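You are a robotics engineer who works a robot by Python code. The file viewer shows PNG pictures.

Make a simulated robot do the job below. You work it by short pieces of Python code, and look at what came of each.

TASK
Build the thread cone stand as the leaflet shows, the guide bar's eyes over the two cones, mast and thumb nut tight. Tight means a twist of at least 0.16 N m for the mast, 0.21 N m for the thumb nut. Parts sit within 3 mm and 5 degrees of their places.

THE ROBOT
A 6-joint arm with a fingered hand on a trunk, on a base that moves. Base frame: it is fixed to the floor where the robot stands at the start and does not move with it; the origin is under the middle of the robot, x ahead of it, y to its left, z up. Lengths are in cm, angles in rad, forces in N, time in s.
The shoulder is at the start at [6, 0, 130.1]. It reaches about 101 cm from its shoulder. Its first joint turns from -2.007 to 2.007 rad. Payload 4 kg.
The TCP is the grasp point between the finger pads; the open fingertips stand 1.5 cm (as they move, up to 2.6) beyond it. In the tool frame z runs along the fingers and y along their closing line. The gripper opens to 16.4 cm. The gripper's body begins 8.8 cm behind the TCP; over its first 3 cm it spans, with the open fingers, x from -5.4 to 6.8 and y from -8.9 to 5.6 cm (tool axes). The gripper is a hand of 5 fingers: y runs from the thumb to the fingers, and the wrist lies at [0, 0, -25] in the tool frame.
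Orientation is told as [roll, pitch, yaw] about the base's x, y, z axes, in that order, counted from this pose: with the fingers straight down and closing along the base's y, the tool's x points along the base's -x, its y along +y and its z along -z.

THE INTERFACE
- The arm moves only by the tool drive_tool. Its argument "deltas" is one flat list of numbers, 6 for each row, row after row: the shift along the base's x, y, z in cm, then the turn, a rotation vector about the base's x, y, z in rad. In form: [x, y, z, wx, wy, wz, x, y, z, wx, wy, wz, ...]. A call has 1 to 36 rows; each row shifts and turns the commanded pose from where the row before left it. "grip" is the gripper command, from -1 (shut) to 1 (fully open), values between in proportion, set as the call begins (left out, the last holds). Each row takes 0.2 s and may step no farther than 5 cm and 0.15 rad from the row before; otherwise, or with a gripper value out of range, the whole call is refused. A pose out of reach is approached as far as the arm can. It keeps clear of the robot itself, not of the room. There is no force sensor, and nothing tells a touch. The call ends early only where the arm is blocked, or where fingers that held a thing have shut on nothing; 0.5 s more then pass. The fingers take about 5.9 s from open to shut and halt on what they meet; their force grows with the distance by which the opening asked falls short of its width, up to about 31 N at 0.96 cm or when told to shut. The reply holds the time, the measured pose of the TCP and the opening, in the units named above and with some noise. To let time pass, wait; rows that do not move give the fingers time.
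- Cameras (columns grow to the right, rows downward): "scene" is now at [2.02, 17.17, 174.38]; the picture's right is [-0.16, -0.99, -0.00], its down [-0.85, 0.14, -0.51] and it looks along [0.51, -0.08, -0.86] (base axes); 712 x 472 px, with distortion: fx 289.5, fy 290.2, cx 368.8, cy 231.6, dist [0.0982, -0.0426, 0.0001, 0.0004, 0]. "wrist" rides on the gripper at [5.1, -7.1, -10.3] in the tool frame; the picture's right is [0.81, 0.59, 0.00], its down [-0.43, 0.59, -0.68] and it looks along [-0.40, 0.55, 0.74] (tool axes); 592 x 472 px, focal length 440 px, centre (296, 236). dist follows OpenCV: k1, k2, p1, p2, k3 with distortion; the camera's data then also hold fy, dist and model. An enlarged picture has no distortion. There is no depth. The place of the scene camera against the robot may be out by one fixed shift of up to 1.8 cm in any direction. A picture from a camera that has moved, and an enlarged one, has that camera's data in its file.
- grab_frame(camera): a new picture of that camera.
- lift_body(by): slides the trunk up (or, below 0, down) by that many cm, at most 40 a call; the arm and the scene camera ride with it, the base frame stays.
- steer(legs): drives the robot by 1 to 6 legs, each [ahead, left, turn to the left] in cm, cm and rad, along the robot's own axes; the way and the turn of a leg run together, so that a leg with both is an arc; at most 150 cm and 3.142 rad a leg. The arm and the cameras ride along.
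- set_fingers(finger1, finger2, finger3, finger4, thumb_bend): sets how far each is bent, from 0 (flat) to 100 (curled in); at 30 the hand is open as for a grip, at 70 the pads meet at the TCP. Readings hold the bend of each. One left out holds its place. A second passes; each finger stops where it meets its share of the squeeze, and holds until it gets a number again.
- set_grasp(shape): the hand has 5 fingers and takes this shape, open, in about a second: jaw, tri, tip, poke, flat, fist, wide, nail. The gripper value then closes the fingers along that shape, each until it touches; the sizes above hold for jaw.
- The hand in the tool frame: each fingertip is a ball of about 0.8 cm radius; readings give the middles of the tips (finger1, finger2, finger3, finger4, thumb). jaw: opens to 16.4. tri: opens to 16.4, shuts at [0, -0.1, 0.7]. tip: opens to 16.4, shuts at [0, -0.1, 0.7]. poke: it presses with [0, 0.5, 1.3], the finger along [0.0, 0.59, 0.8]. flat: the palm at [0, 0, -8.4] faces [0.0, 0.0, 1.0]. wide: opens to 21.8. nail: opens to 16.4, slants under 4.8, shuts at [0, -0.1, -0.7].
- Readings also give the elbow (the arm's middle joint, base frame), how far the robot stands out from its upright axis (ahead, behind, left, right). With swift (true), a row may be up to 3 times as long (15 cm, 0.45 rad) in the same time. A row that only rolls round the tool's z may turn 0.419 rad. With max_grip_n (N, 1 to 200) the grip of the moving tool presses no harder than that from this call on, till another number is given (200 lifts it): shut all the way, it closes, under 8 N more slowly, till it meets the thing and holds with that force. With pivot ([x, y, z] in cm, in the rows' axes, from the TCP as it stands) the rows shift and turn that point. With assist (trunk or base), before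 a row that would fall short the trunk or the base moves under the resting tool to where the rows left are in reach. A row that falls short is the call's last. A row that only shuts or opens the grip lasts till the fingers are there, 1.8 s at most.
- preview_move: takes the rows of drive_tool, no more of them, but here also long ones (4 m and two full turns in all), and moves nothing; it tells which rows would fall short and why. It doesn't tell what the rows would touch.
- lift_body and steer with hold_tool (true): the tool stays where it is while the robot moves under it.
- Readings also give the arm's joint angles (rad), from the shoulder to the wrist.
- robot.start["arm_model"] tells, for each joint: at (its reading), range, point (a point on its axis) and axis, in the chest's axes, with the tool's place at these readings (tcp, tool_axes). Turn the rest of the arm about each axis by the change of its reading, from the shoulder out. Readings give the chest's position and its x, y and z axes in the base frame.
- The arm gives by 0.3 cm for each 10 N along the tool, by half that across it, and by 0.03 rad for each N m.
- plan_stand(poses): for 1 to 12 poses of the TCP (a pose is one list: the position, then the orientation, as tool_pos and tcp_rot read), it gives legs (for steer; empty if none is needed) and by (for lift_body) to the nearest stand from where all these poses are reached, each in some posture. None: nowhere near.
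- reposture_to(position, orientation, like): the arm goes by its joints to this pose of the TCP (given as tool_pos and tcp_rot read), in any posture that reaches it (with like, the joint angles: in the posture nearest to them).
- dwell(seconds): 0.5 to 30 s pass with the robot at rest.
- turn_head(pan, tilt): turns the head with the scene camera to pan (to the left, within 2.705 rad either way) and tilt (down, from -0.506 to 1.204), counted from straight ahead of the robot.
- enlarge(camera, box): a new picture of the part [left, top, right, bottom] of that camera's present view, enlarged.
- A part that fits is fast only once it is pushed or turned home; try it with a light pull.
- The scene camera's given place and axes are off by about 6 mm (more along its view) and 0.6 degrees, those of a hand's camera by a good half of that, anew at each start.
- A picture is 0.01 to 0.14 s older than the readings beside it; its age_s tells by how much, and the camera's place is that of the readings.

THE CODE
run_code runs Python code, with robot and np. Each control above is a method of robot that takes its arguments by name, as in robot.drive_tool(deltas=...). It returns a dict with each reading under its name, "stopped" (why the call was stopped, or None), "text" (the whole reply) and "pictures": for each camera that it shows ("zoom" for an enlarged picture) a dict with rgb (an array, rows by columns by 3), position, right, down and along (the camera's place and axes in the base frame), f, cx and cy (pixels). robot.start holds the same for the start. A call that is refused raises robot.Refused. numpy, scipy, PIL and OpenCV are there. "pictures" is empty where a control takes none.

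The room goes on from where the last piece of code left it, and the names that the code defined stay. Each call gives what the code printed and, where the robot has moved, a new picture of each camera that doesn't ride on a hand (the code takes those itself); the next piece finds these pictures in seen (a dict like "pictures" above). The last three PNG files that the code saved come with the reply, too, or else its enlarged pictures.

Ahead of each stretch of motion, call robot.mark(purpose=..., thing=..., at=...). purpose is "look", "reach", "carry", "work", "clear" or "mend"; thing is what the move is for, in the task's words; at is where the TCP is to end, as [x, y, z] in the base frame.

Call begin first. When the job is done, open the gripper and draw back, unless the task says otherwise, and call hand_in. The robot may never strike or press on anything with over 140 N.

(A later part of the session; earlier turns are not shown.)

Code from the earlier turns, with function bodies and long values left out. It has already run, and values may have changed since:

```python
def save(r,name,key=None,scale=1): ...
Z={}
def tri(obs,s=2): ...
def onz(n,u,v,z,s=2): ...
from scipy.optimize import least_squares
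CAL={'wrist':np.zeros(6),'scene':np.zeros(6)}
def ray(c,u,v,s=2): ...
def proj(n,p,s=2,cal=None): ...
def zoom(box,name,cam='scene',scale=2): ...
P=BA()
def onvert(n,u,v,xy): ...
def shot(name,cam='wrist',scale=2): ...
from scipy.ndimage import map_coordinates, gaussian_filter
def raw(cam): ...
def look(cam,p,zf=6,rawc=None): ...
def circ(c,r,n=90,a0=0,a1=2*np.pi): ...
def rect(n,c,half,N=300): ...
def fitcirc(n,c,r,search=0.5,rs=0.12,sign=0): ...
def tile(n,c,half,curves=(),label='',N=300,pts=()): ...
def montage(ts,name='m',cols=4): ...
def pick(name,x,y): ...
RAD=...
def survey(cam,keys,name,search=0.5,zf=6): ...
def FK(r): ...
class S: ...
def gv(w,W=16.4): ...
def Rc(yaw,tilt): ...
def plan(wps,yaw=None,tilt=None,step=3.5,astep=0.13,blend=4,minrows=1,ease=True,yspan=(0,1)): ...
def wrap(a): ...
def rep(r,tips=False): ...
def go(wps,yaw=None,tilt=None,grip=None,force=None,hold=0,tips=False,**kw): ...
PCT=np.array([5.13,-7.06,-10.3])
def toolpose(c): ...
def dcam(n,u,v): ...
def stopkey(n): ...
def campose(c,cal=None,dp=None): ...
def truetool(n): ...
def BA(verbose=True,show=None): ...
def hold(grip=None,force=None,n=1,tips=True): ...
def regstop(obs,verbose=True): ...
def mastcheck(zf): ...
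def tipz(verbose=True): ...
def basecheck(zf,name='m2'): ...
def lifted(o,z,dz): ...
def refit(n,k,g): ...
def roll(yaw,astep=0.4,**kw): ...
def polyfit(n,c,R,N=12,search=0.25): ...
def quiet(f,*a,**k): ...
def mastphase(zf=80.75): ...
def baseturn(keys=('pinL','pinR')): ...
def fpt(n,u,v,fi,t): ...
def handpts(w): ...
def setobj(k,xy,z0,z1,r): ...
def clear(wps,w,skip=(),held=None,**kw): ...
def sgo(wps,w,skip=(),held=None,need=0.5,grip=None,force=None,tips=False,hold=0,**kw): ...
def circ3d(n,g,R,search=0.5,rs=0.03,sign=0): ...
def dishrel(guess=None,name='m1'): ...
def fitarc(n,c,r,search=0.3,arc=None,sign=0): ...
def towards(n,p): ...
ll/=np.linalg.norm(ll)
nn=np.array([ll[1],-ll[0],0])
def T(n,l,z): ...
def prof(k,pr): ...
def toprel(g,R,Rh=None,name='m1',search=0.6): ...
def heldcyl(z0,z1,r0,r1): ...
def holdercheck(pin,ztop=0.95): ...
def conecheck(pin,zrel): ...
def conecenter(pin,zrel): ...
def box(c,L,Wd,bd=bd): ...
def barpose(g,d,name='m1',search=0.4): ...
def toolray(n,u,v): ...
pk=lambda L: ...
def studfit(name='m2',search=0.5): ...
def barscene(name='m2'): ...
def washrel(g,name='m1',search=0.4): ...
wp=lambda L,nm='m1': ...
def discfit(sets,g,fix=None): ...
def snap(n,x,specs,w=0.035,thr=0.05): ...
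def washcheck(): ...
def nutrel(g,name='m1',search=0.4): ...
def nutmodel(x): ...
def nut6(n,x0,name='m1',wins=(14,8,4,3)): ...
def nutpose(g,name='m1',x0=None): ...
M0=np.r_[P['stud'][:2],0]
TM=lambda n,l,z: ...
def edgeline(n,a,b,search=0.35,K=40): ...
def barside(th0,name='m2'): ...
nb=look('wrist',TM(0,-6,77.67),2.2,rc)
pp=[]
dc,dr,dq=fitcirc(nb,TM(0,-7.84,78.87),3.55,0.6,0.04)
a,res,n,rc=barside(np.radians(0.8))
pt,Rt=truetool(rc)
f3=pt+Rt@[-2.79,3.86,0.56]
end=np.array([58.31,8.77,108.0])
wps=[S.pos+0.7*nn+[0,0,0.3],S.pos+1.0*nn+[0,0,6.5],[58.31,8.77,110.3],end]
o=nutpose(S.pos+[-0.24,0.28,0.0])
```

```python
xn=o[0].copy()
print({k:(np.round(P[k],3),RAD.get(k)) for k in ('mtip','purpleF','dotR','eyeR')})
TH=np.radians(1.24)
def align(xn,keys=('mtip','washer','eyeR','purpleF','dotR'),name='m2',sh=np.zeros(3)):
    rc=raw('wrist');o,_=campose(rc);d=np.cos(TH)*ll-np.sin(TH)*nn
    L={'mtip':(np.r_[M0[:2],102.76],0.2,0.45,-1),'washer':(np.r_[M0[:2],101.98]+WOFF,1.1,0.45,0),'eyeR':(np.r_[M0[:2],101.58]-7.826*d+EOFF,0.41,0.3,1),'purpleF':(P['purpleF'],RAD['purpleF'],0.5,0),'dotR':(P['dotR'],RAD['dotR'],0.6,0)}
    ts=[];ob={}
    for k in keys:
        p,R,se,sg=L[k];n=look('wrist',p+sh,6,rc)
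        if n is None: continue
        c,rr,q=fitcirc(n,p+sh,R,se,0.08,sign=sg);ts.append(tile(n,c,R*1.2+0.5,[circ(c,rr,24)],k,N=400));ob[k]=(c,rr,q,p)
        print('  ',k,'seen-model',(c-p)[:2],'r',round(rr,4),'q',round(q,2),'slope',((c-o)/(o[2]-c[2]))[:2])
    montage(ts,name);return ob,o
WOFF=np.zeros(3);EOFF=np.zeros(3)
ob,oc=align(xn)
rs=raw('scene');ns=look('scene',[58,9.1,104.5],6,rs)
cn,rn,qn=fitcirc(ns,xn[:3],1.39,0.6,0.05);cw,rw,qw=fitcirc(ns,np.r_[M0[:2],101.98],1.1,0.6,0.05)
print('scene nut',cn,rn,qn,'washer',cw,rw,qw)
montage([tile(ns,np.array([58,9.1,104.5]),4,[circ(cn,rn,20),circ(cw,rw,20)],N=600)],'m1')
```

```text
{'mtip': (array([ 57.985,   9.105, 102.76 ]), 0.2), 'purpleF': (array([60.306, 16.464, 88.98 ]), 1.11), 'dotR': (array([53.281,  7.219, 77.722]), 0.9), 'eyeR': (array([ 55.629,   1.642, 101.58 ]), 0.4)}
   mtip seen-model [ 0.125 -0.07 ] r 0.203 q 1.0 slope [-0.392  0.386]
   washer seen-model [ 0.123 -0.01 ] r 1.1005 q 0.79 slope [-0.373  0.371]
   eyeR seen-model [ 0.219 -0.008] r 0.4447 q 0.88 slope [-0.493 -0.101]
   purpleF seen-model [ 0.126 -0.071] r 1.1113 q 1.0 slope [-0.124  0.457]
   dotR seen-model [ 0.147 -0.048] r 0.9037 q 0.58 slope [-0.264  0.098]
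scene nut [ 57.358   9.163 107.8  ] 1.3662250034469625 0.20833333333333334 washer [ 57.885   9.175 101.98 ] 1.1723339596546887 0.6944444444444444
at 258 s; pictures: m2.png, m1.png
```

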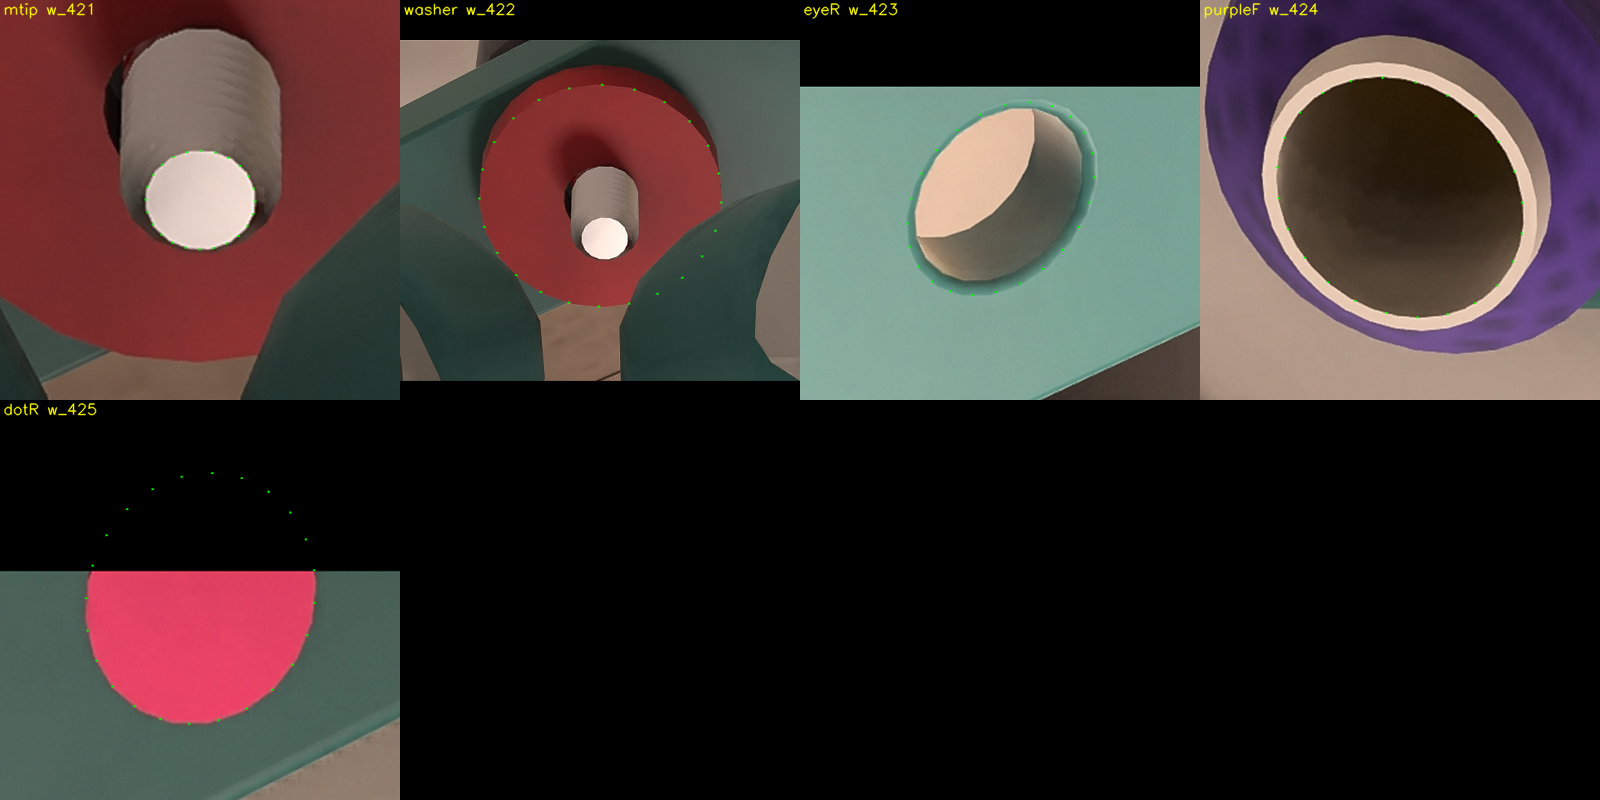

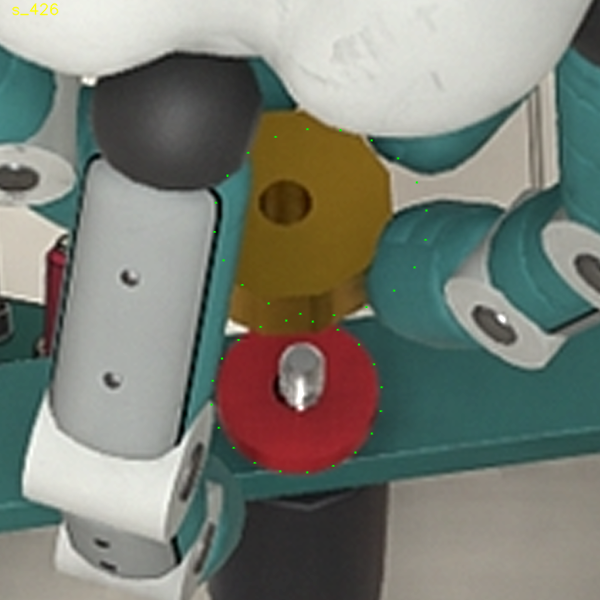

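```python
WOFF=(ob['washer'][0]-ob['washer'][3])-(ob['mtip'][0]-ob['mtip'][3]);EOFF=(ob['eyeR'][0]-ob['eyeR'][3])-(ob['mtip'][0]-ob['mtip'][3])
p0=S.pos.copy()
r=go([S.pos+[0.2,-0.39,-0.7],S.pos+[0.2,-0.39,-1.6]],step=0.6,minrows=4,blend=0.3)
o=nutpose(xn[:3]+S.pos-p0);xn=o[0].copy()
ob,oc=align(xn,keys=('mtip','washer','eyeR','purpleF'),sh=np.array([0.1,-0.05,0]))
print('nut bottom - tip',xn[:3]-nutmodel(xn)[3][:,2]-ob['mtip'][0]);g=shot('w0')
```

```text
t 259.6 stop None | cmd [ 58.51   8.38 106.4 ] 1.44 | read-cmd [-0.04  0.33 -0.03] [0.0, 0.001] -0.011 | fk-cmd [-0.26   0.388 -0.047] [0.001 0.003] -0.0097 | w 0.72 q7 -2.948 trunk 16.1
nut rel [-0.237  0.275  0.054] world [ 58.173   8.981 106.324] tilt deg [-0.2  0.9] inl 91 phase hand 0.7 world 22.7 tool-cmd [-0.1    0.326 -0.13 ]
   mtip seen-model [0.129 0.062] r 0.2026 q 0.81 slope [-0.453  0.474]
   washer seen-model [ 0.32  -0.141] r 1.0417 q 0.28 slope [-0.415  0.438]
   eyeR seen-model [0.124 0.054] r 0.4458 q 0.89 slope [-0.56  -0.071]
   purpleF seen-model [0.116 0.062] r 1.1122 q 1.0 slope [-0.14   0.504]
nut bottom - tip [ 0.043 -0.191  2.564]
at 260 s; pictures: scene, m1.png, m2.png, w0.png
```

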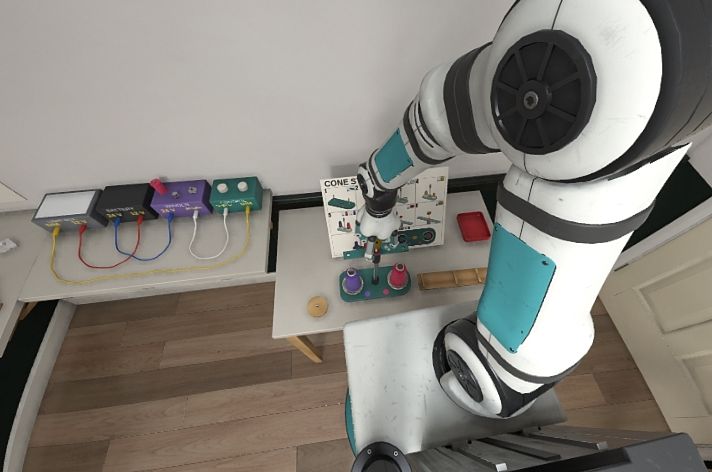

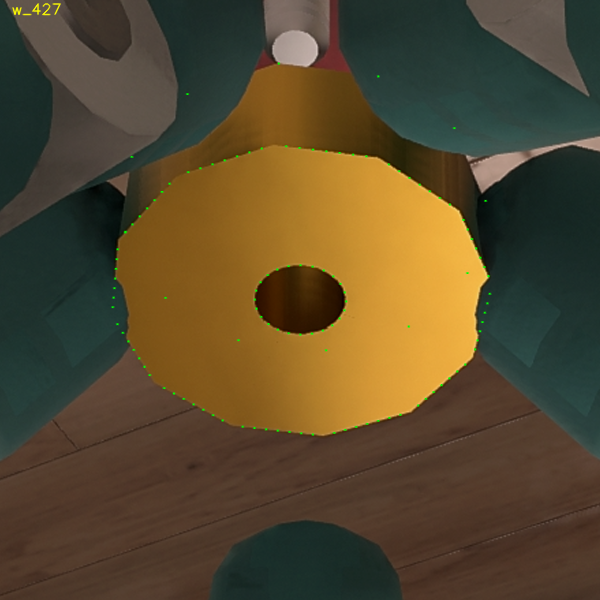

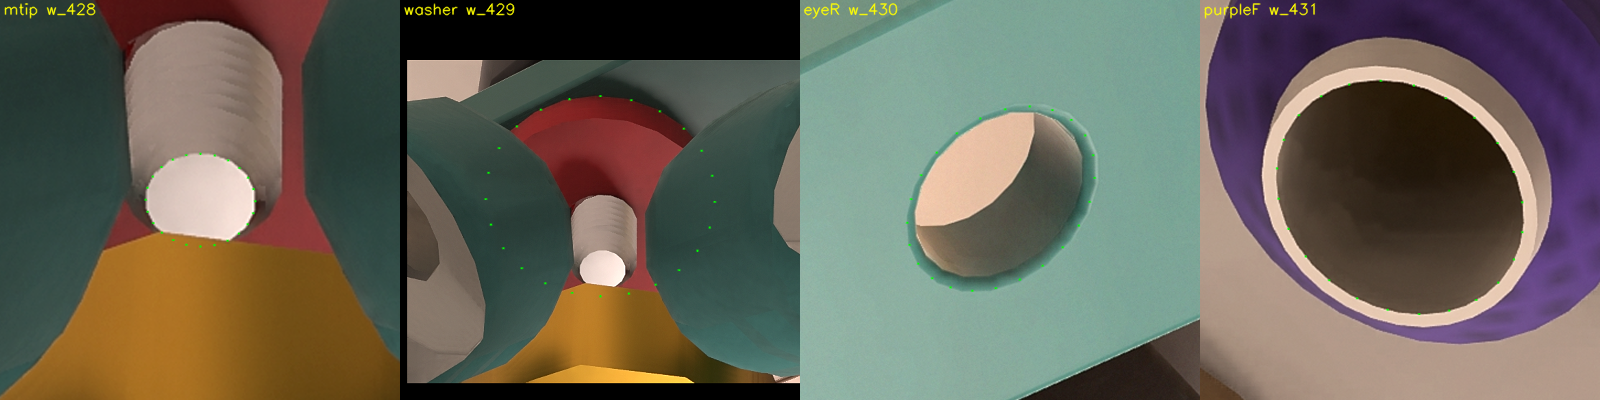

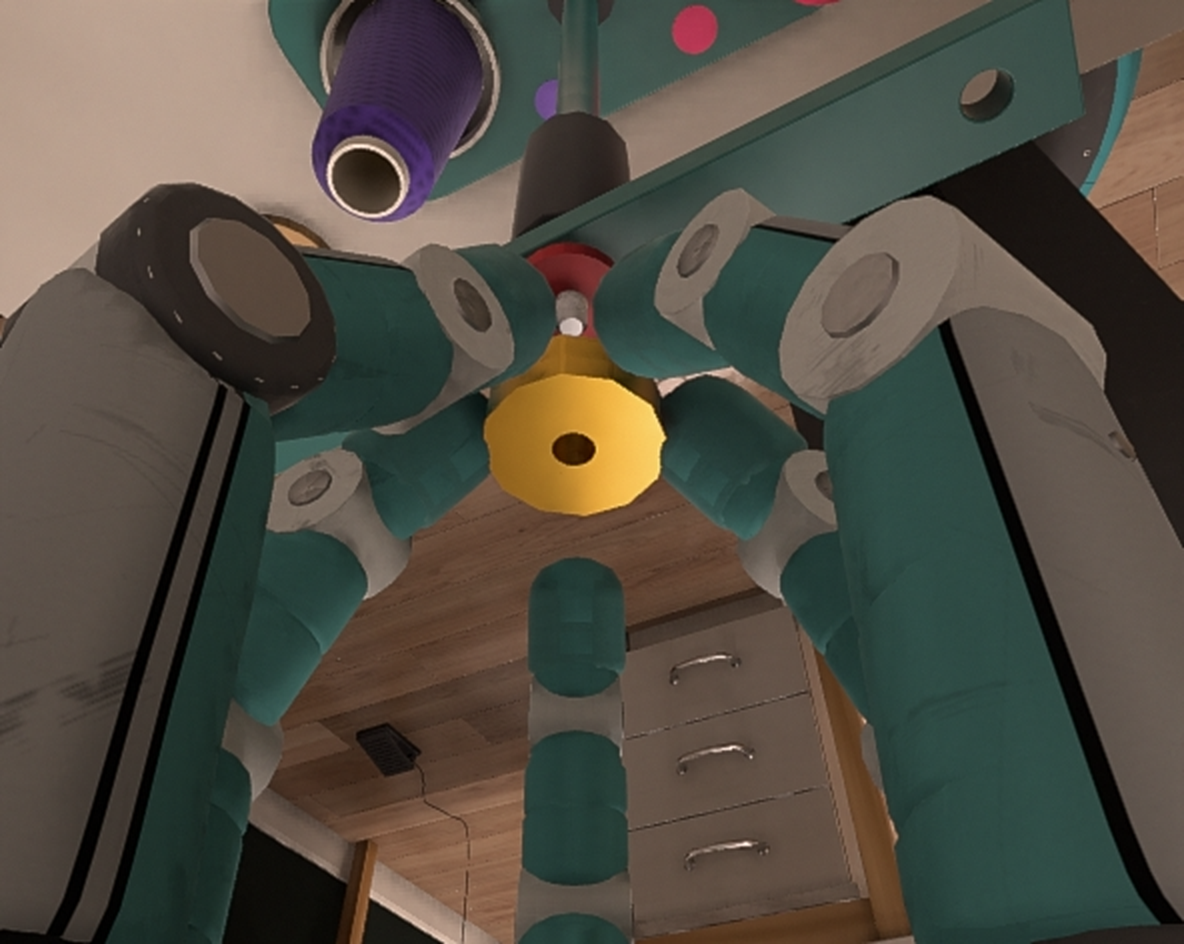

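```python
def solveoff(ob,keys):
    A=[];b=[]
    for k in keys:
        if k not in ob or ob[k][2]<0.5: continue
        c,rr,q,p=ob[k];s=((c-oc)/(oc[2]-c[2]))[:2]
        A+= [[1,0,s[0]],[0,1,s[1]]];b+=list((c-p)[:2])
    x=np.linalg.lstsq(np.array(A),np.array(b),rcond=None)[0];print('  cam err',x,'resid',np.round(np.array(A)@x-b,3));return x
def where(xg):
    global oc,xn,ob
    o=nutpose(xg);xn=o[0].copy()
    ob,oc=quiet(align,xn,keys=('eyeR','purpleF','dotR'),sh=np.array([0.1,0,0]))
    e=solveoff(ob,('eyeR','purpleF','dotR'));nb=xn[:3]-nutmodel(xn)[3][:,2]-e
    print('nut bottom - tip',nb-P['mtip'],'true tool',o[1]-e,'true tool-cmd',o[1]-e-S.pos);return nb-P['mtip']
p0=S.pos.copy()
r=go([S.pos+[-0.04,0.14,-0.8],S.pos+[-0.04,0.14,-2.25]],step=0.7,minrows=4,blend=0.3)
dd=where(xn[:3]+S.pos-p0)
```

```text
t 261.3 stop None | cmd [ 58.47   8.52 104.15] 1.44 | read-cmd [-0.11  0.17  0.09] [0.0, 0.001] -0.011 | fk-cmd [-0.338  0.354 -0.066] [0.001 0.003] -0.0107 | w 0.72 q7 -2.944 trunk 16.1
nut rel [-0.228  0.281  0.054] world [ 58.175   9.117 104.089] tilt deg [0.3 1. ] inl 84 phase hand 0.9 world 22.7 tool-cmd [-0.067  0.316 -0.115]
  cam err [0.218 0.098 0.047] resid [ 0.012  0.014 -0.002  0.018 -0.009 -0.032]
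nut bottom - tip [-0.046 -0.081  0.283] true tool [ 58.185   8.738 103.988] true tool-cmd [-0.285  0.218 -0.162]
at 261 s; pictures: scene, m1.png, m2.png
```

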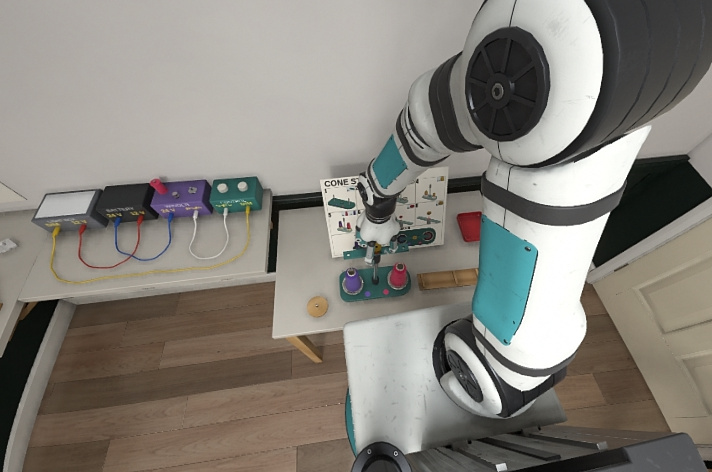

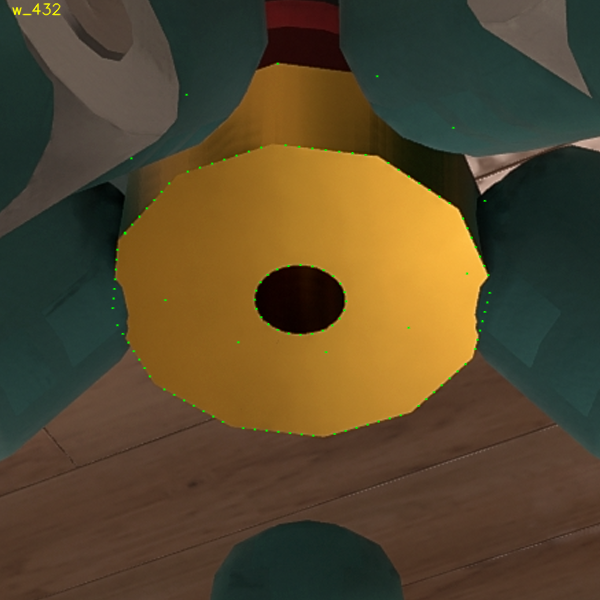

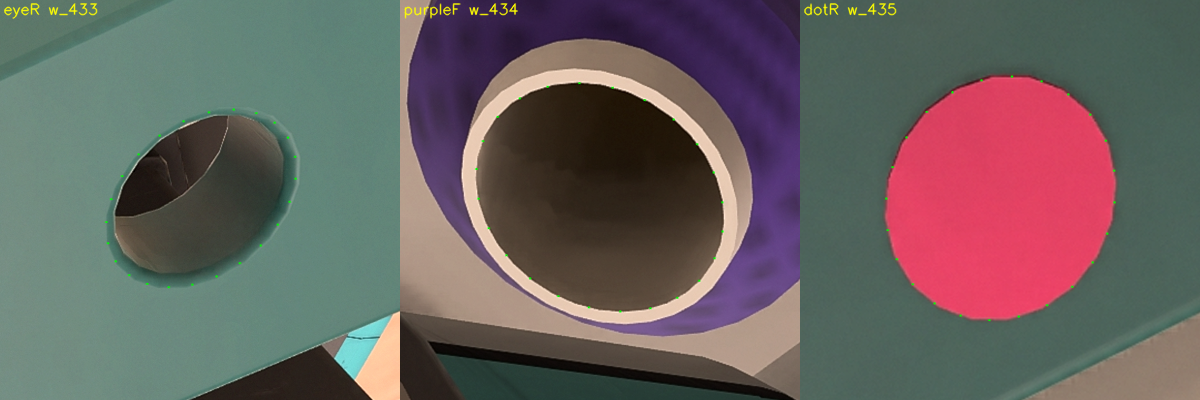

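```python
p0=S.pos.copy()
r=go([S.pos+[0.04,0.08,-0.15],S.pos+[0.04,0.08,-0.5]],step=0.2,minrows=3,blend=0.1)
dd=where(xn[:3]+S.pos-p0)
```

```text
t 262.2 stop None | cmd [ 58.51   8.6  103.65] 1.44 | read-cmd [-0.    0.15  0.04] [-0.002, 0.001] -0.011 | fk-cmd [-0.184  0.346  0.125] [-0.003  0.002] -0.0097 | w 0.72 q7 -2.943 trunk 16.1
nut rel [-0.245  0.258  0.154] world [ 58.101   9.139 103.819] tilt deg [0. 0.] inl 90 phase hand 1.0 world 23.0 tool-cmd [-0.164  0.281  0.015]
  cam err [0.083 0.048 0.007] resid [ 0.007 -0.002 -0.004  0.007 -0.003 -0.005]
nut bottom - tip [ 0.033 -0.014  0.052] true tool [ 58.263   8.833 103.658] true tool-cmd [-0.247  0.233  0.008]
at 262 s; pictures: scene, m1.png, m2.png
```

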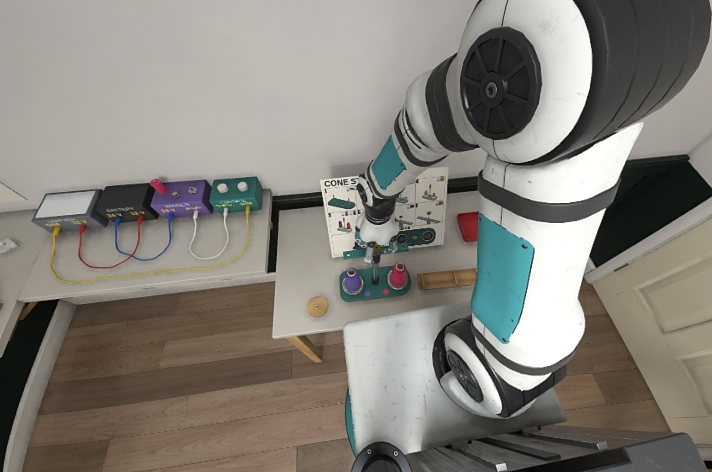

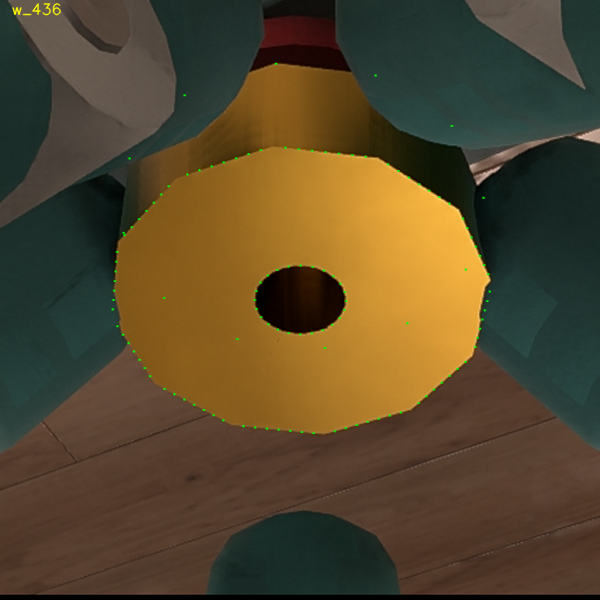

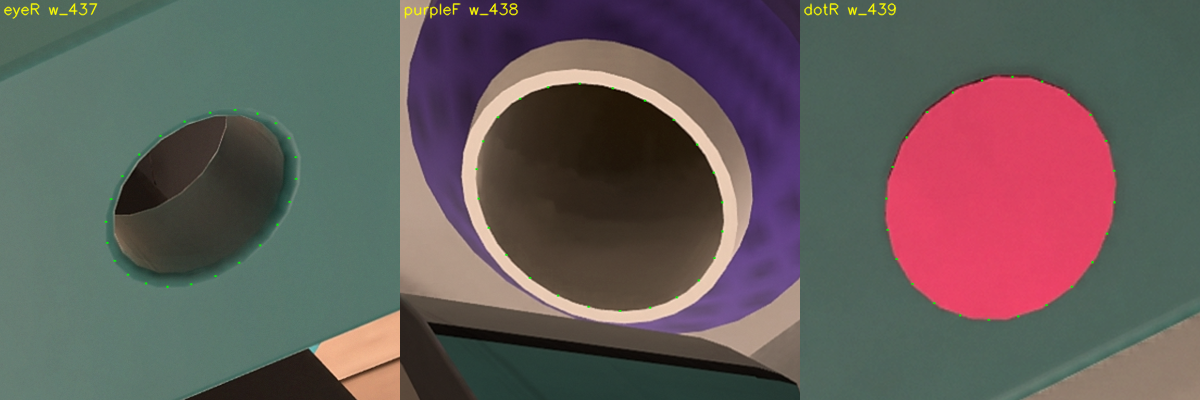

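```python
for i,(p,y,r) in enumerate(S.log):
    if np.linalg.norm(p[:2]-M0[:2])<1.2:
        f,e=FK(r);print(i,r['clock'],np.round(p,2),round(y,2),'read-cmd',np.round(np.array(r['tool_pos'])-p,2),'fk-cmd',np.round(f-p,2),'dyaw',round(wrap(r['tcp_rot'][2]-y),3),r['grip_width'],r.get('shape'))
print(CAL['wrist'],PCT)
am=robot.start['arm_model'];print(am if len(str(am))<2500 else am.keys())
```

```text
4 15.1 [ 58.     8.85 102.  ] 1.3 read-cmd [ 0.16  0.08 -0.07] fk-cmd [-0.16  0.14  0.13] dyaw -0.003 1.99 jaw
5 15.8 [ 58.2    8.88 101.35] 1.3 read-cmd [ 0.13  0.1  -0.04] fk-cmd [-0.14  0.14  0.12] dyaw -0.002 1.99 jaw
6 17.1 [ 58.2    8.88 100.3 ] 1.3 read-cmd [0.07 0.13 0.19] fk-cmd [0.03 0.19 0.33] dyaw -0.001 1.98 jaw
7 17.7 [ 58.19   8.76 100.8 ] 1.3 read-cmd [ 0.    0.11 -0.03] fk-cmd [-0.13  0.13 -0.1 ] dyaw -0.002 1.98 jaw
8 18.8 [ 58.21   8.75 100.35] 1.3 read-cmd [-0.03  0.11  0.07] fk-cmd [-0.06  0.07 -0.  ] dyaw -0.002 2.01 jaw
9 20.1 [58.24  8.78 99.7 ] 1.3 read-cmd [-0.06  0.14 -0.1 ] fk-cmd [-0.12  0.34  0.06] dyaw -0.001 2.01 jaw
10 21.0 [58.24  8.76 99.42] 1.3 read-cmd [-0.04  0.13  0.16] fk-cmd [-0.14  0.38  0.32] dyaw -0.001 2.03 jaw
11 25.1 [58.24  8.8  99.42] -0.9 read-cmd [-0.26  0.33  0.31] fk-cmd [-0.32  0.35  0.2 ] dyaw -0.002 2.0 jaw
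12 30.8 [58.12  8.97 99.42] -4.45 read-cmd [-0.08  0.16  0.23] fk-cmd [-0.    0.2   0.21] dyaw 0.002 2.0 jaw
13 32.1 [58.12  8.97 99.42] -4.45 read-cmd [ 0.11  0.02 -0.07] fk-cmd [0.15 0.09 0.13] dyaw 0.001 3.84 jaw
14 35.9 [58.12  8.97 99.42] 1.44 read-cmd [ 0.08  0.19 -0.1 ] fk-cmd [0.05 0.27 0.09] dyaw -0.002 3.79 jaw
15 37.4 [58.12  8.97 99.42] 1.44 read-cmd [ 0.03  0.23 -0.04] fk-cmd [0.01 0.24 0.04] dyaw -0.005 1.93 jaw
16 41.9 [58.12  8.97 99.42] -4.47 read-cmd [ 0.18  0.24 -0.11] fk-cmd [ 0.01  0.29 -0.25] dyaw -0.011 1.87 jaw
17 43.2 [58.05  9.03 99.35] -4.47 read-cmd [0.25 0.06 0.13] fk-cmd [ 0.2   0.09 -0.03] dyaw -0.003 3.84 jaw
18 47.1 [58.05  9.03 99.35] 1.44 read-cmd [0.11 0.25 0.04] fk-cmd [0.16 0.2  0.06] dyaw -0.001 3.84 jaw
19 48.7 [58.05  9.03 99.35] 1.44 read-cmd [0.19 0.26 0.01] fk-cmd [0.2  0.22 0.02] dyaw -0.006 2.28 jaw
20 52.9 [58.05  9.03 99.35] -3.6 read-cmd [-0.01  0.07 -0.04] fk-cmd [-0.1   0.4   0.06] dyaw -0.011 2.3 jaw
21 54.3 [58.05  9.03 99.35] -4.47 read-cmd [ 0.08  0.2  -0.16] fk-cmd [0.01 0.34 0.03] dyaw -0.013 2.3 jaw
22 55.8 [58.    9.03 99.3 ] -4.47 read-cmd [0.27 0.13 0.15] fk-cmd [0.08 0.14 0.04] dyaw -0.006 3.67 jaw
23 59.6 [58.    9.03 99.3 ] 1.44 read-cmd [0.08 0.11 0.05] fk-cmd [0.03 0.27 0.07] dyaw -0.006 3.67 jaw
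24 61.2 [58.    9.03 99.3 ] 1.44 read-cmd [0.13 0.13 0.05] fk-cmd [0.04 0.25 0.07] dyaw -0.007 1.92 jaw
25 62.5 [58.    9.03 99.3 ] 0.64 read-cmd [0.15 0.13 0.05] fk-cmd [0.07 0.13 0.02] dyaw -0.01 1.92 jaw
26 63.7 [58.    9.03 99.3 ] -0.16 read-cmd [0.1  0.11 0.02] fk-cmd [-0.05  0.13 -0.02] dyaw -0.003 1.92 jaw
27 65.2 [58.    9.03 99.3 ] -0.96 read-cmd [0.08 0.13 0.02] fk-cmd [-0.07  0.14 -0.02] dyaw -0.007 1.9 jaw
28 66.5 [58.    9.03 99.3 ] -1.76 read-cmd [0.09 0.18 0.01] fk-cmd [-0.03  0.2   0.02] dyaw -0.01 1.9 jaw
29 67.8 [58.    9.03 99.3 ] -2.56 read-cmd [0.1  0.23 0.  ] fk-cmd [-0.01  0.25  0.01] dyaw -0.007 1.9 jaw
30 69.0 [58.    9.03 99.3 ] -3.36 read-cmd [0.11 0.08 0.03] fk-cmd [-0.06  0.27 -0.05] dyaw -0.007 1.9 jaw
31 70.3 [58.    9.03 99.3 ] -4.16 read-cmd [0.14 0.06 0.02] fk-cmd [-0.02  0.27 -0.02] dyaw -0.005 1.9 jaw
32 71.4 [58.    9.03 99.2 ] -4.16 read-cmd [ 0.24  0.01 -0.12] fk-cmd [ 0.1   0.09 -0.11] dyaw -0.001 3.47 jaw
33 75.1 [58.    9.03 99.2 ] 1.44 read-cmd [0.37 0.04 0.12] fk-cmd [0.13 0.25 0.05] dyaw -0.007 3.73 jaw
34 76.6 [58.    9.03 99.2 ] 1.44 read-cmd [0.33 0.08 0.  ] fk-cmd [ 0.13  0.22 -0.03] dyaw -0.008 1.86 jaw
35 78.1 [58.    9.03 99.2 ] 0.64 read-cmd [ 0.15 -0.02 -0.11] fk-cmd [-0.01  0.11 -0.07] dyaw -0.002 1.86 jaw
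36 79.5 [58.    9.03 99.2 ] -0.16 read-cmd [ 0.18 -0.05 -0.02] fk-cmd [-0.02  0.09 -0.09] dyaw -0.005 1.87 jaw
37 80.2 [58.    9.03 99.2 ] -0.16 read-cmd [ 0.17 -0.06 -0.05] fk-cmd [-0.02  0.09 -0.1 ] dyaw -0.003 1.89 jaw
38 81.3 [58.    9.03 99.2 ] -0.41 read-cmd [ 0.14 -0.05 -0.04] fk-cmd [-0.15  0.09 -0.13] dyaw 0.003 1.89 jaw
39 82.1 [58.    9.03 99.2 ] -0.63 read-cmd [ 0.07  0.02 -0.08] fk-cmd [-0.09 -0.    0.01] dyaw 0.011 1.89 jaw
40 83.5 [58.    9.03 99.2 ] -0.63 read-cmd [0.29 0.23 0.08] fk-cmd [ 0.18  0.25 -0.  ] dyaw -0.004 3.95 jaw
95 205.6 [ 58.45   8.95 106.2 ] -1.89 read-cmd [ 0.08  0.02 -0.21] fk-cmd [ 0.    0.1  -0.22] dyaw -0.003 2.24 tri
96 206.8 [ 58.39   9.23 103.95] -1.89 read-cmd [ 0.07  0.15 -0.03] fk-cmd [ 0.08  0.17 -0.16] dyaw -0.003 2.24 tri
97 207.9 [ 58.36   9.16 103.1 ] -1.89 read-cmd [0.07 0.15 0.07] fk-cmd [-0.07  0.21 -0.08] dyaw -0.003 2.16 tri
98 209.1 [ 58.44   9.21 102.2 ] -1.89 read-cmd [-0.02  0.   -0.07] fk-cmd [ 0.02  0.17 -0.11] dyaw -0.003 2.16 tri
99 210.8 [ 58.44   9.21 102.2 ] -1.89 read-cmd [-0.03  0.03 -0.03] fk-cmd [ 0.01  0.17 -0.06] dyaw -0.003 3.55 tri
108 229.6 [ 58.05   9.1  104.5 ] -0.3 read-cmd [ 0.01  0.12 -0.01] fk-cmd [ 0.02  0.17 -0.02] dyaw -0.011 1.65 nail
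109 230.8 [ 58.1    9.09 102.86] -0.3 read-cmd [ 0.11  0.14 -0.24] fk-cmd [0.06 0.24 0.03] dyaw -0.004 1.64 nail
110 231.7 [ 58.13   9.   102.26] -0.3 read-cmd [-0.01  0.24 -0.01] fk-cmd [0.06 0.22 0.14] dyaw -0.002 1.64 nail
111 232.7 [ 58.16   9.05 101.46] -0.3 read-cmd [0.01 0.2  0.07] fk-cmd [-0.06  0.24  0.14] dyaw -0.002 1.6 nail
112 234.2 [ 58.16   9.05 101.46] -0.3 read-cmd [-0.    0.23  0.04] fk-cmd [-0.05  0.26  0.13] dyaw -0.002 2.97 nail
124 258.3 [ 58.31   8.77 108.  ] 1.44 read-cmd [-0.05  0.4  -0.21] fk-cmd [-0.29  0.56 -0.13] dyaw -0.009 0.72 fingers
125 259.6 [ 58.51   8.38 106.4 ] 1.44 read-cmd [-0.04  0.33 -0.03] fk-cmd [-0.26  0.39 -0.05] dyaw -0.011 0.72 fingers
126 261.3 [ 58.47   8.52 104.15] 1.44 read-cmd [-0.11  0.17  0.09] fk-cmd [-0.34  0.35 -0.07] dyaw -0.011 0.72 fingers
127 262.2 [ 58.51   8.6  103.65] 1.44 read-cmd [-0.    0.15  0.04] fk-cmd [-0.18  0.35  0.13] dyaw -0.011 0.72 fingers
[ 0.233  0.119  0.458  0.     0.001 -0.   ] [  5.13  -7.06 -10.3 ]
{'at': [0.90059, 0.42708, 0.0, 2.0944, -0.00017, 0.62012, -2.47139], 'range': [[-1.95477, 1.95477], [-0.31416, 2.70526], [0.0, 0.0], [0.03491, 2.56563], [-2.86234, 2.86234], [-1.41372, 1.41372], [-3.00197, 3.00197]], 'point': [[5.91, 0.06, -9.96], [5.91, 0.06, 0.04], [8.62, -3.37, 9.67], [17.17, -14.15, 30.55], [23.81, -22.53, 22.29], [33.75, -35.06, -0.07], [33.75, -35.07, -7.07]], 'axis': [[0.0007, -0.0005, -1.0], [0.7837, 0.6212, 0.0003], [0.0, 0.0, 0.0], [0.7837, 0.6212, 0.0003], [0.3616, -0.4558, -0.8133], [0.7836, 0.6212, 0.0002], [0.0007, -0.0005, -1.0]], 'slides': [False, False, False, False, False, False, False], 'tcp': [33.77, -35.08, -25.07], 'tool_axes': [[-1.0, -0.0001, -0.0007], [-0.0001, 1.0, -0.0005], [0.0007, -0.0005, -1.0]]}
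at 262 s; pictures: none, as the robot has not moved
```

```python
def orbit(yaw1,off,dax,dz,shrink=1.0,astep=0.145):
    off=np.array(off,float);ax=S.pos[:2]+off;w=[]
    for t in np.linspace(0,1,25)[1:]:
        a=(yaw1-S.yaw)*t;Rz=np.array([[np.cos(a),-np.sin(a)],[np.sin(a),np.cos(a)]]);o_=Rz@off*(1+(shrink-1)*t)
        w.append([*(ax+np.array(dax)*t-o_),S.pos[2]+dz*t])
    print('clear',clear(w,7.7,skip=('rod','knob')+tuple('bar%d'%i for i in range(12)),yaw=yaw1,astep=astep,blend=0.01))
    return go(w,yaw=yaw1,astep=astep,blend=0.01,tips=True),o_
robot.mark(purpose='work',thing='thumb nut',at=[58.1,9.0,103.5])
r,off=orbit(-0.9,[-0.24,0.26],[-0.06,0.04],-0.14)
o=nutpose(np.r_[M0[:2]+[0.08,0.04],103.75]);xn=o[0].copy();g=shot('w0')
```

```text
19 rows; clearances {}
clear 13.2
t 266.3 stop None | cmd [ 57.856   8.908 103.51 ] -0.9 | read-cmd [-0.016  0.332 -0.06 ] [0.002, 0.002] -0.008 | fk-cmd [-0.219  0.389 -0.015] [0.    0.002] -0.0079 | w 0.73 q7 -0.604 trunk 16.1
  bend [65.0, 64.0, 53.0, 64.0, 64.0] tips [[1.76, -0.67, 0.66], [1.28, 1.53, 0.86], [-2.52, 3.39, 0.98], [-1.76, -0.73, 0.69], [-0.02, -1.96, 0.61]]
nut rel [0.095 0.018 0.358] world [ 57.818   9.087 103.779] tilt deg [-0.   0.2] inl 106 phase hand 7.9 world 15.9 tool-cmd [-0.133  0.161 -0.088]
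at 266 s; pictures: scene, m1.png, w0.png
```

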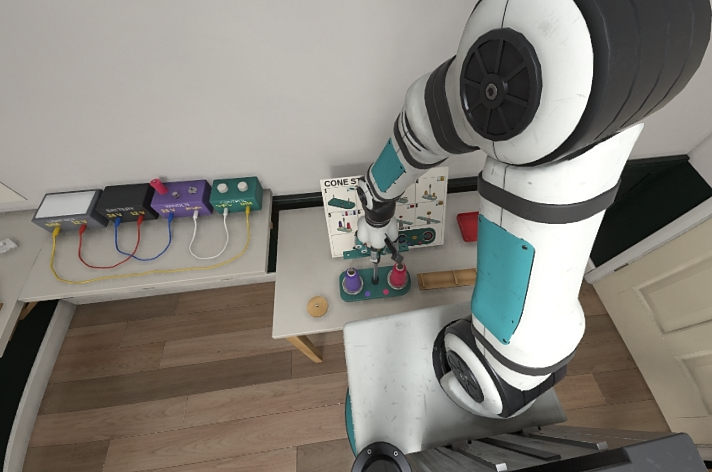

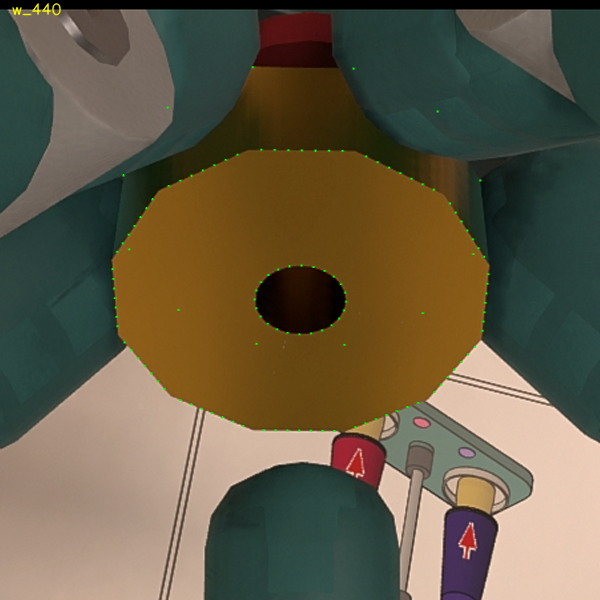

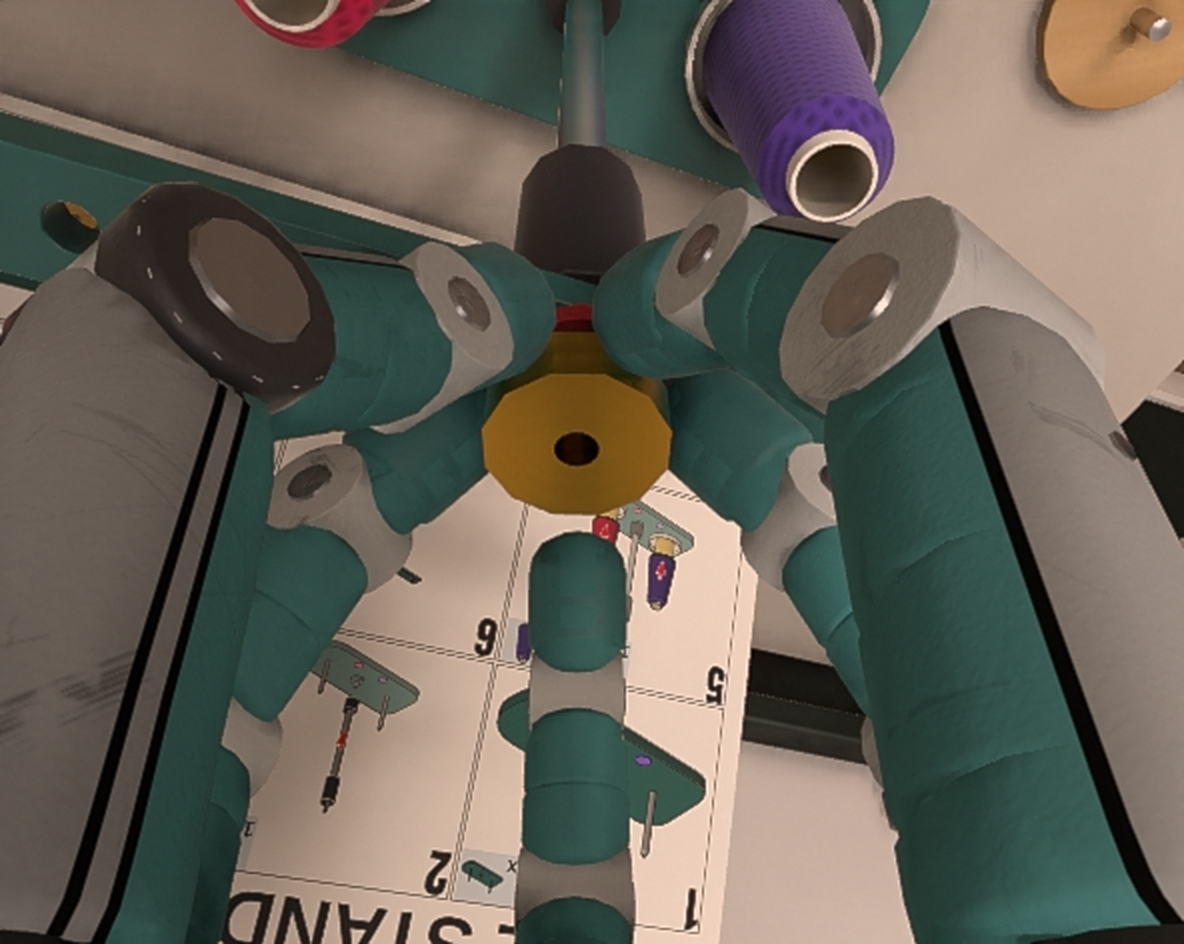

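```python
def twist(yaw1,d0=(0,0,0),d1=(0,0,0),astep=0.36,grip=None,force=None,pre=0,tips=False):
    """roll about the vertical; the slow first and last rows carry small shifts"""
    A=yaw1-S.yaw;s=np.sign(A);mid=abs(A)-0.28;n=int(np.ceil(mid/astep));rows=[[0]*6]*pre
    rows=rows+[[*d0,0,0,s*0.14]]+[[0,0,0,0,0,s*mid/n]]*n+[[*d1,0,0,s*0.14]]
    d=[float(x) for x in np.ravel(rows)];pv=robot.preview_move(deltas=d)['text'];assert pv.startswith('every row is in reach'),pv
    a={}
    if grip is not None:a['grip']=grip
    if force is not None:a['max_grip_n']=force
    r=robot.drive_tool(deltas=d,**a);S.pos=S.pos+np.array(d0)+np.array(d1);S.yaw=yaw1;rep(r,tips);return r
r=twist(-4.45,d0=[0.16,0.04,0.0],astep=0.3,tips=True)
o=nutpose(np.r_[M0[:2],103.7]);xn=o[0].copy();g=shot('w0')
```

```text
t 269.3 stop None | cmd [ 58.016   8.948 103.51 ] -4.45 | read-cmd [ 0.224  0.202 -0.07 ] [0.002, 0.003] -0.0072 | fk-cmd [ 0.037  0.306 -0.021] [0.    0.005] -0.0053 | w 0.59 q7 2.958 trunk 16.1
  bend [65.0, 63.0, 59.0, 64.0, 65.0] tips [[1.75, -0.77, 0.74], [1.28, 1.53, 0.86], [-1.72, 2.38, 0.86], [-1.73, -0.76, 0.84], [0.08, -1.95, 0.65]]
nut rel [0.023 0.004 0.348] world [ 58.232   9.167 103.735] tilt deg [-0.   0.1] inl 91 phase hand 7.7 world 22.3 tool-cmd [ 0.193  0.214 -0.122]
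at 269 s; pictures: scene, m1.png, w0.png
```

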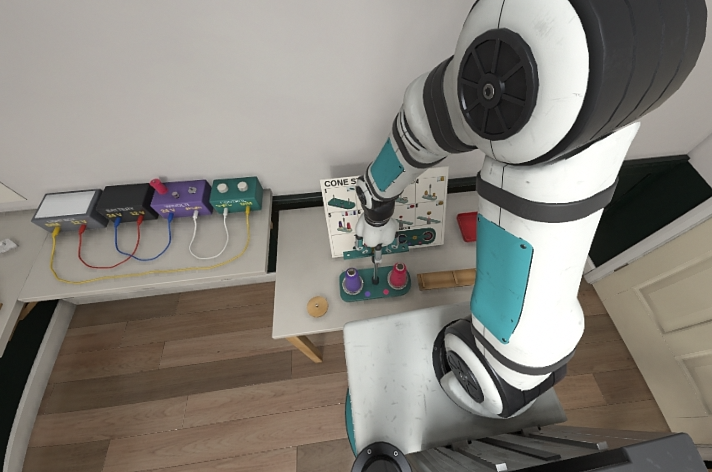

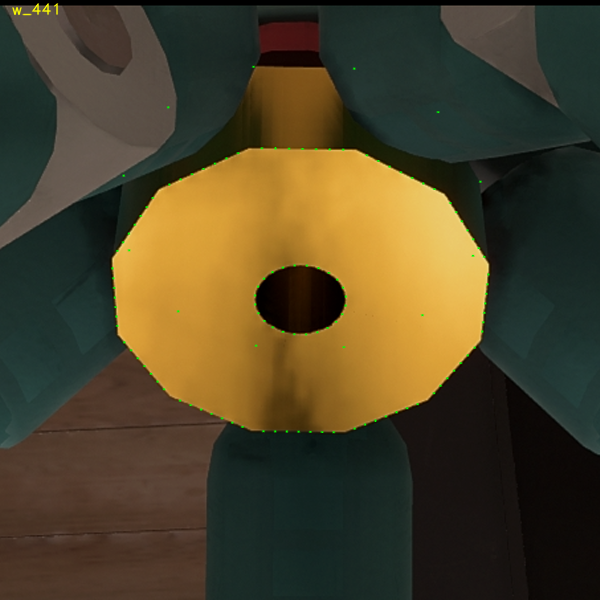

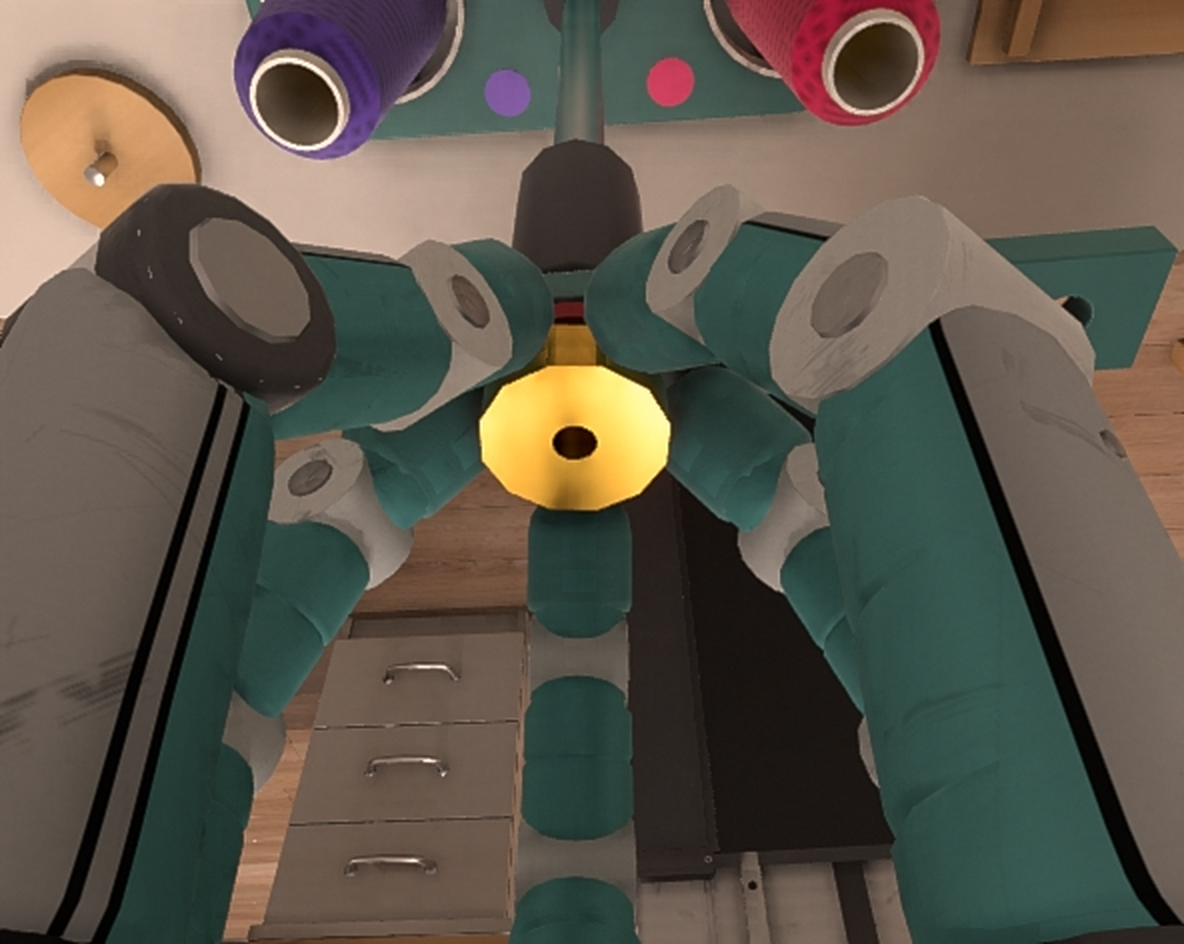

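```python
def camerr(keys=('purpleF','pinkF','dotP','dotR'),name='m2'):
    global oc
    rc=raw('wrist');oc,_=campose(rc);ob={};ts=[]
    for k in keys:
        n=look('wrist',P[k],6,rc)
        if n is None: continue
        c,rr,q=fitcirc(n,P[k]+[0.1,0.05,0],RAD[k],0.55,0.05)
        if q>0.5 and abs(rr/RAD[k]-1)<0.04: ob[k]=(c,rr,q,P[k]);ts.append(tile(n,c,RAD[k]*1.2+0.5,[circ(c,rr,24)],k,N=300))
    if ts: montage(ts,name)
    print(list(ob));return solveoff(ob,keys) if len(ob)>1 else np.zeros(3)
def nuttrue(z):
    o=nutpose(np.r_[M0[:2]+[0.1,0.05],z]);e=camerr();print('nut top true',o[0][:3]-e,'true tool-cmd',o[1]-e-S.pos);return o[0],e
xn,e=nuttrue(103.7)
rs=raw('scene');ns=look('scene',[58,9.1,102.5],6,rs);montage([tile(ns,np.array([58,9.1,102.5]),5,N=600)],'m1')
```

```text
nut rel [0.024 0.004 0.35 ] world [ 58.232   9.166 103.737] tilt deg [-0.   0.1] inl 91 phase hand 7.6 world 22.2 tool-cmd [ 0.193  0.214 -0.122]
['purpleF', 'pinkF', 'dotP', 'dotR']
  cam err [ 0.194  0.107 -0.07 ] resid [-0.025  0.002  0.016 -0.011 -0.002  0.007  0.012  0.003]
nut top true [ 58.039   9.059 103.807] true tool-cmd [-0.001  0.107 -0.052]
at 269 s; pictures: m2.png, m1.png
```

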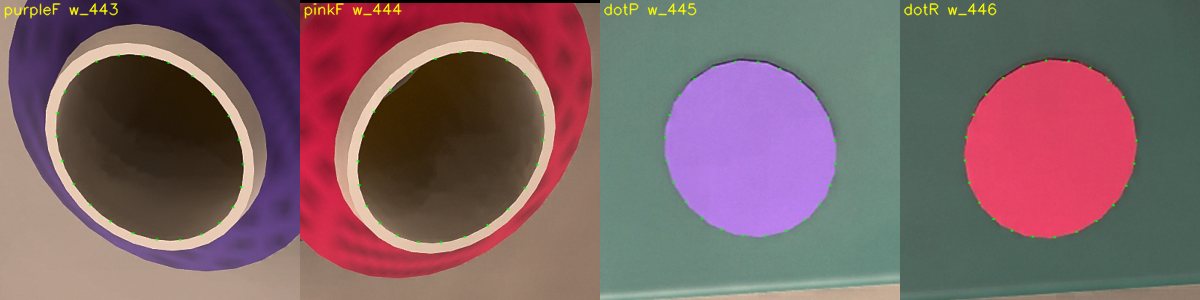

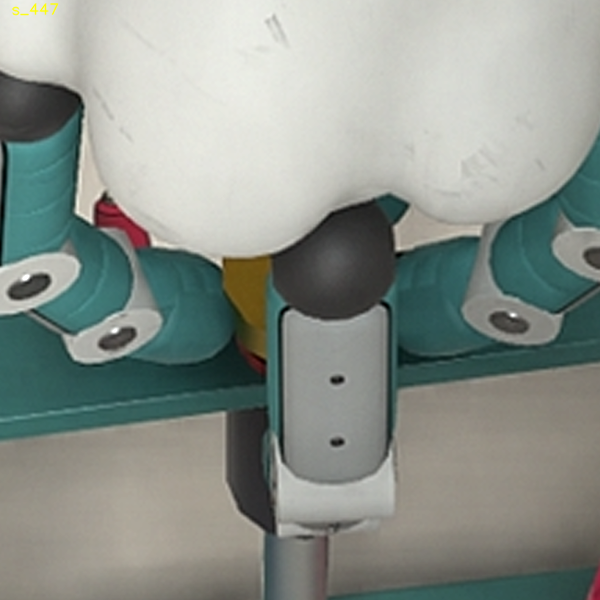

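```python
r=go([S.pos+[0,0,0.25]],step=0.15,minrows=2)
xn,e=nuttrue(103.7)
```

```text
t 270.0 stop None | cmd [ 58.016   8.948 103.76 ] -4.45 | read-cmd [ 0.224  0.212 -0.25 ] [-0.001, 0.004] -0.0112 | fk-cmd [ 0.132  0.308 -0.163] [-0.002  0.004] -0.0111 | w 0.65 q7 2.962 trunk 16.1
nut rel [ 0.01  -0.012  0.217] world [ 58.257   9.094 103.757] tilt deg [ 0.  -0.1] inl 93 phase hand 6.1 world 20.6 tool-cmd [ 0.231  0.158 -0.22 ]
['purpleF', 'pinkF', 'dotP', 'dotR']
  cam err [ 0.24   0.041 -0.054] resid [ 0.003 -0.009 -0.003 -0.007  0.003  0.007 -0.004  0.009]
nut top true [ 58.017   9.053 103.811] true tool-cmd [-0.009  0.117 -0.166]
at 270 s; pictures: scene, m1.png, m2.png
```

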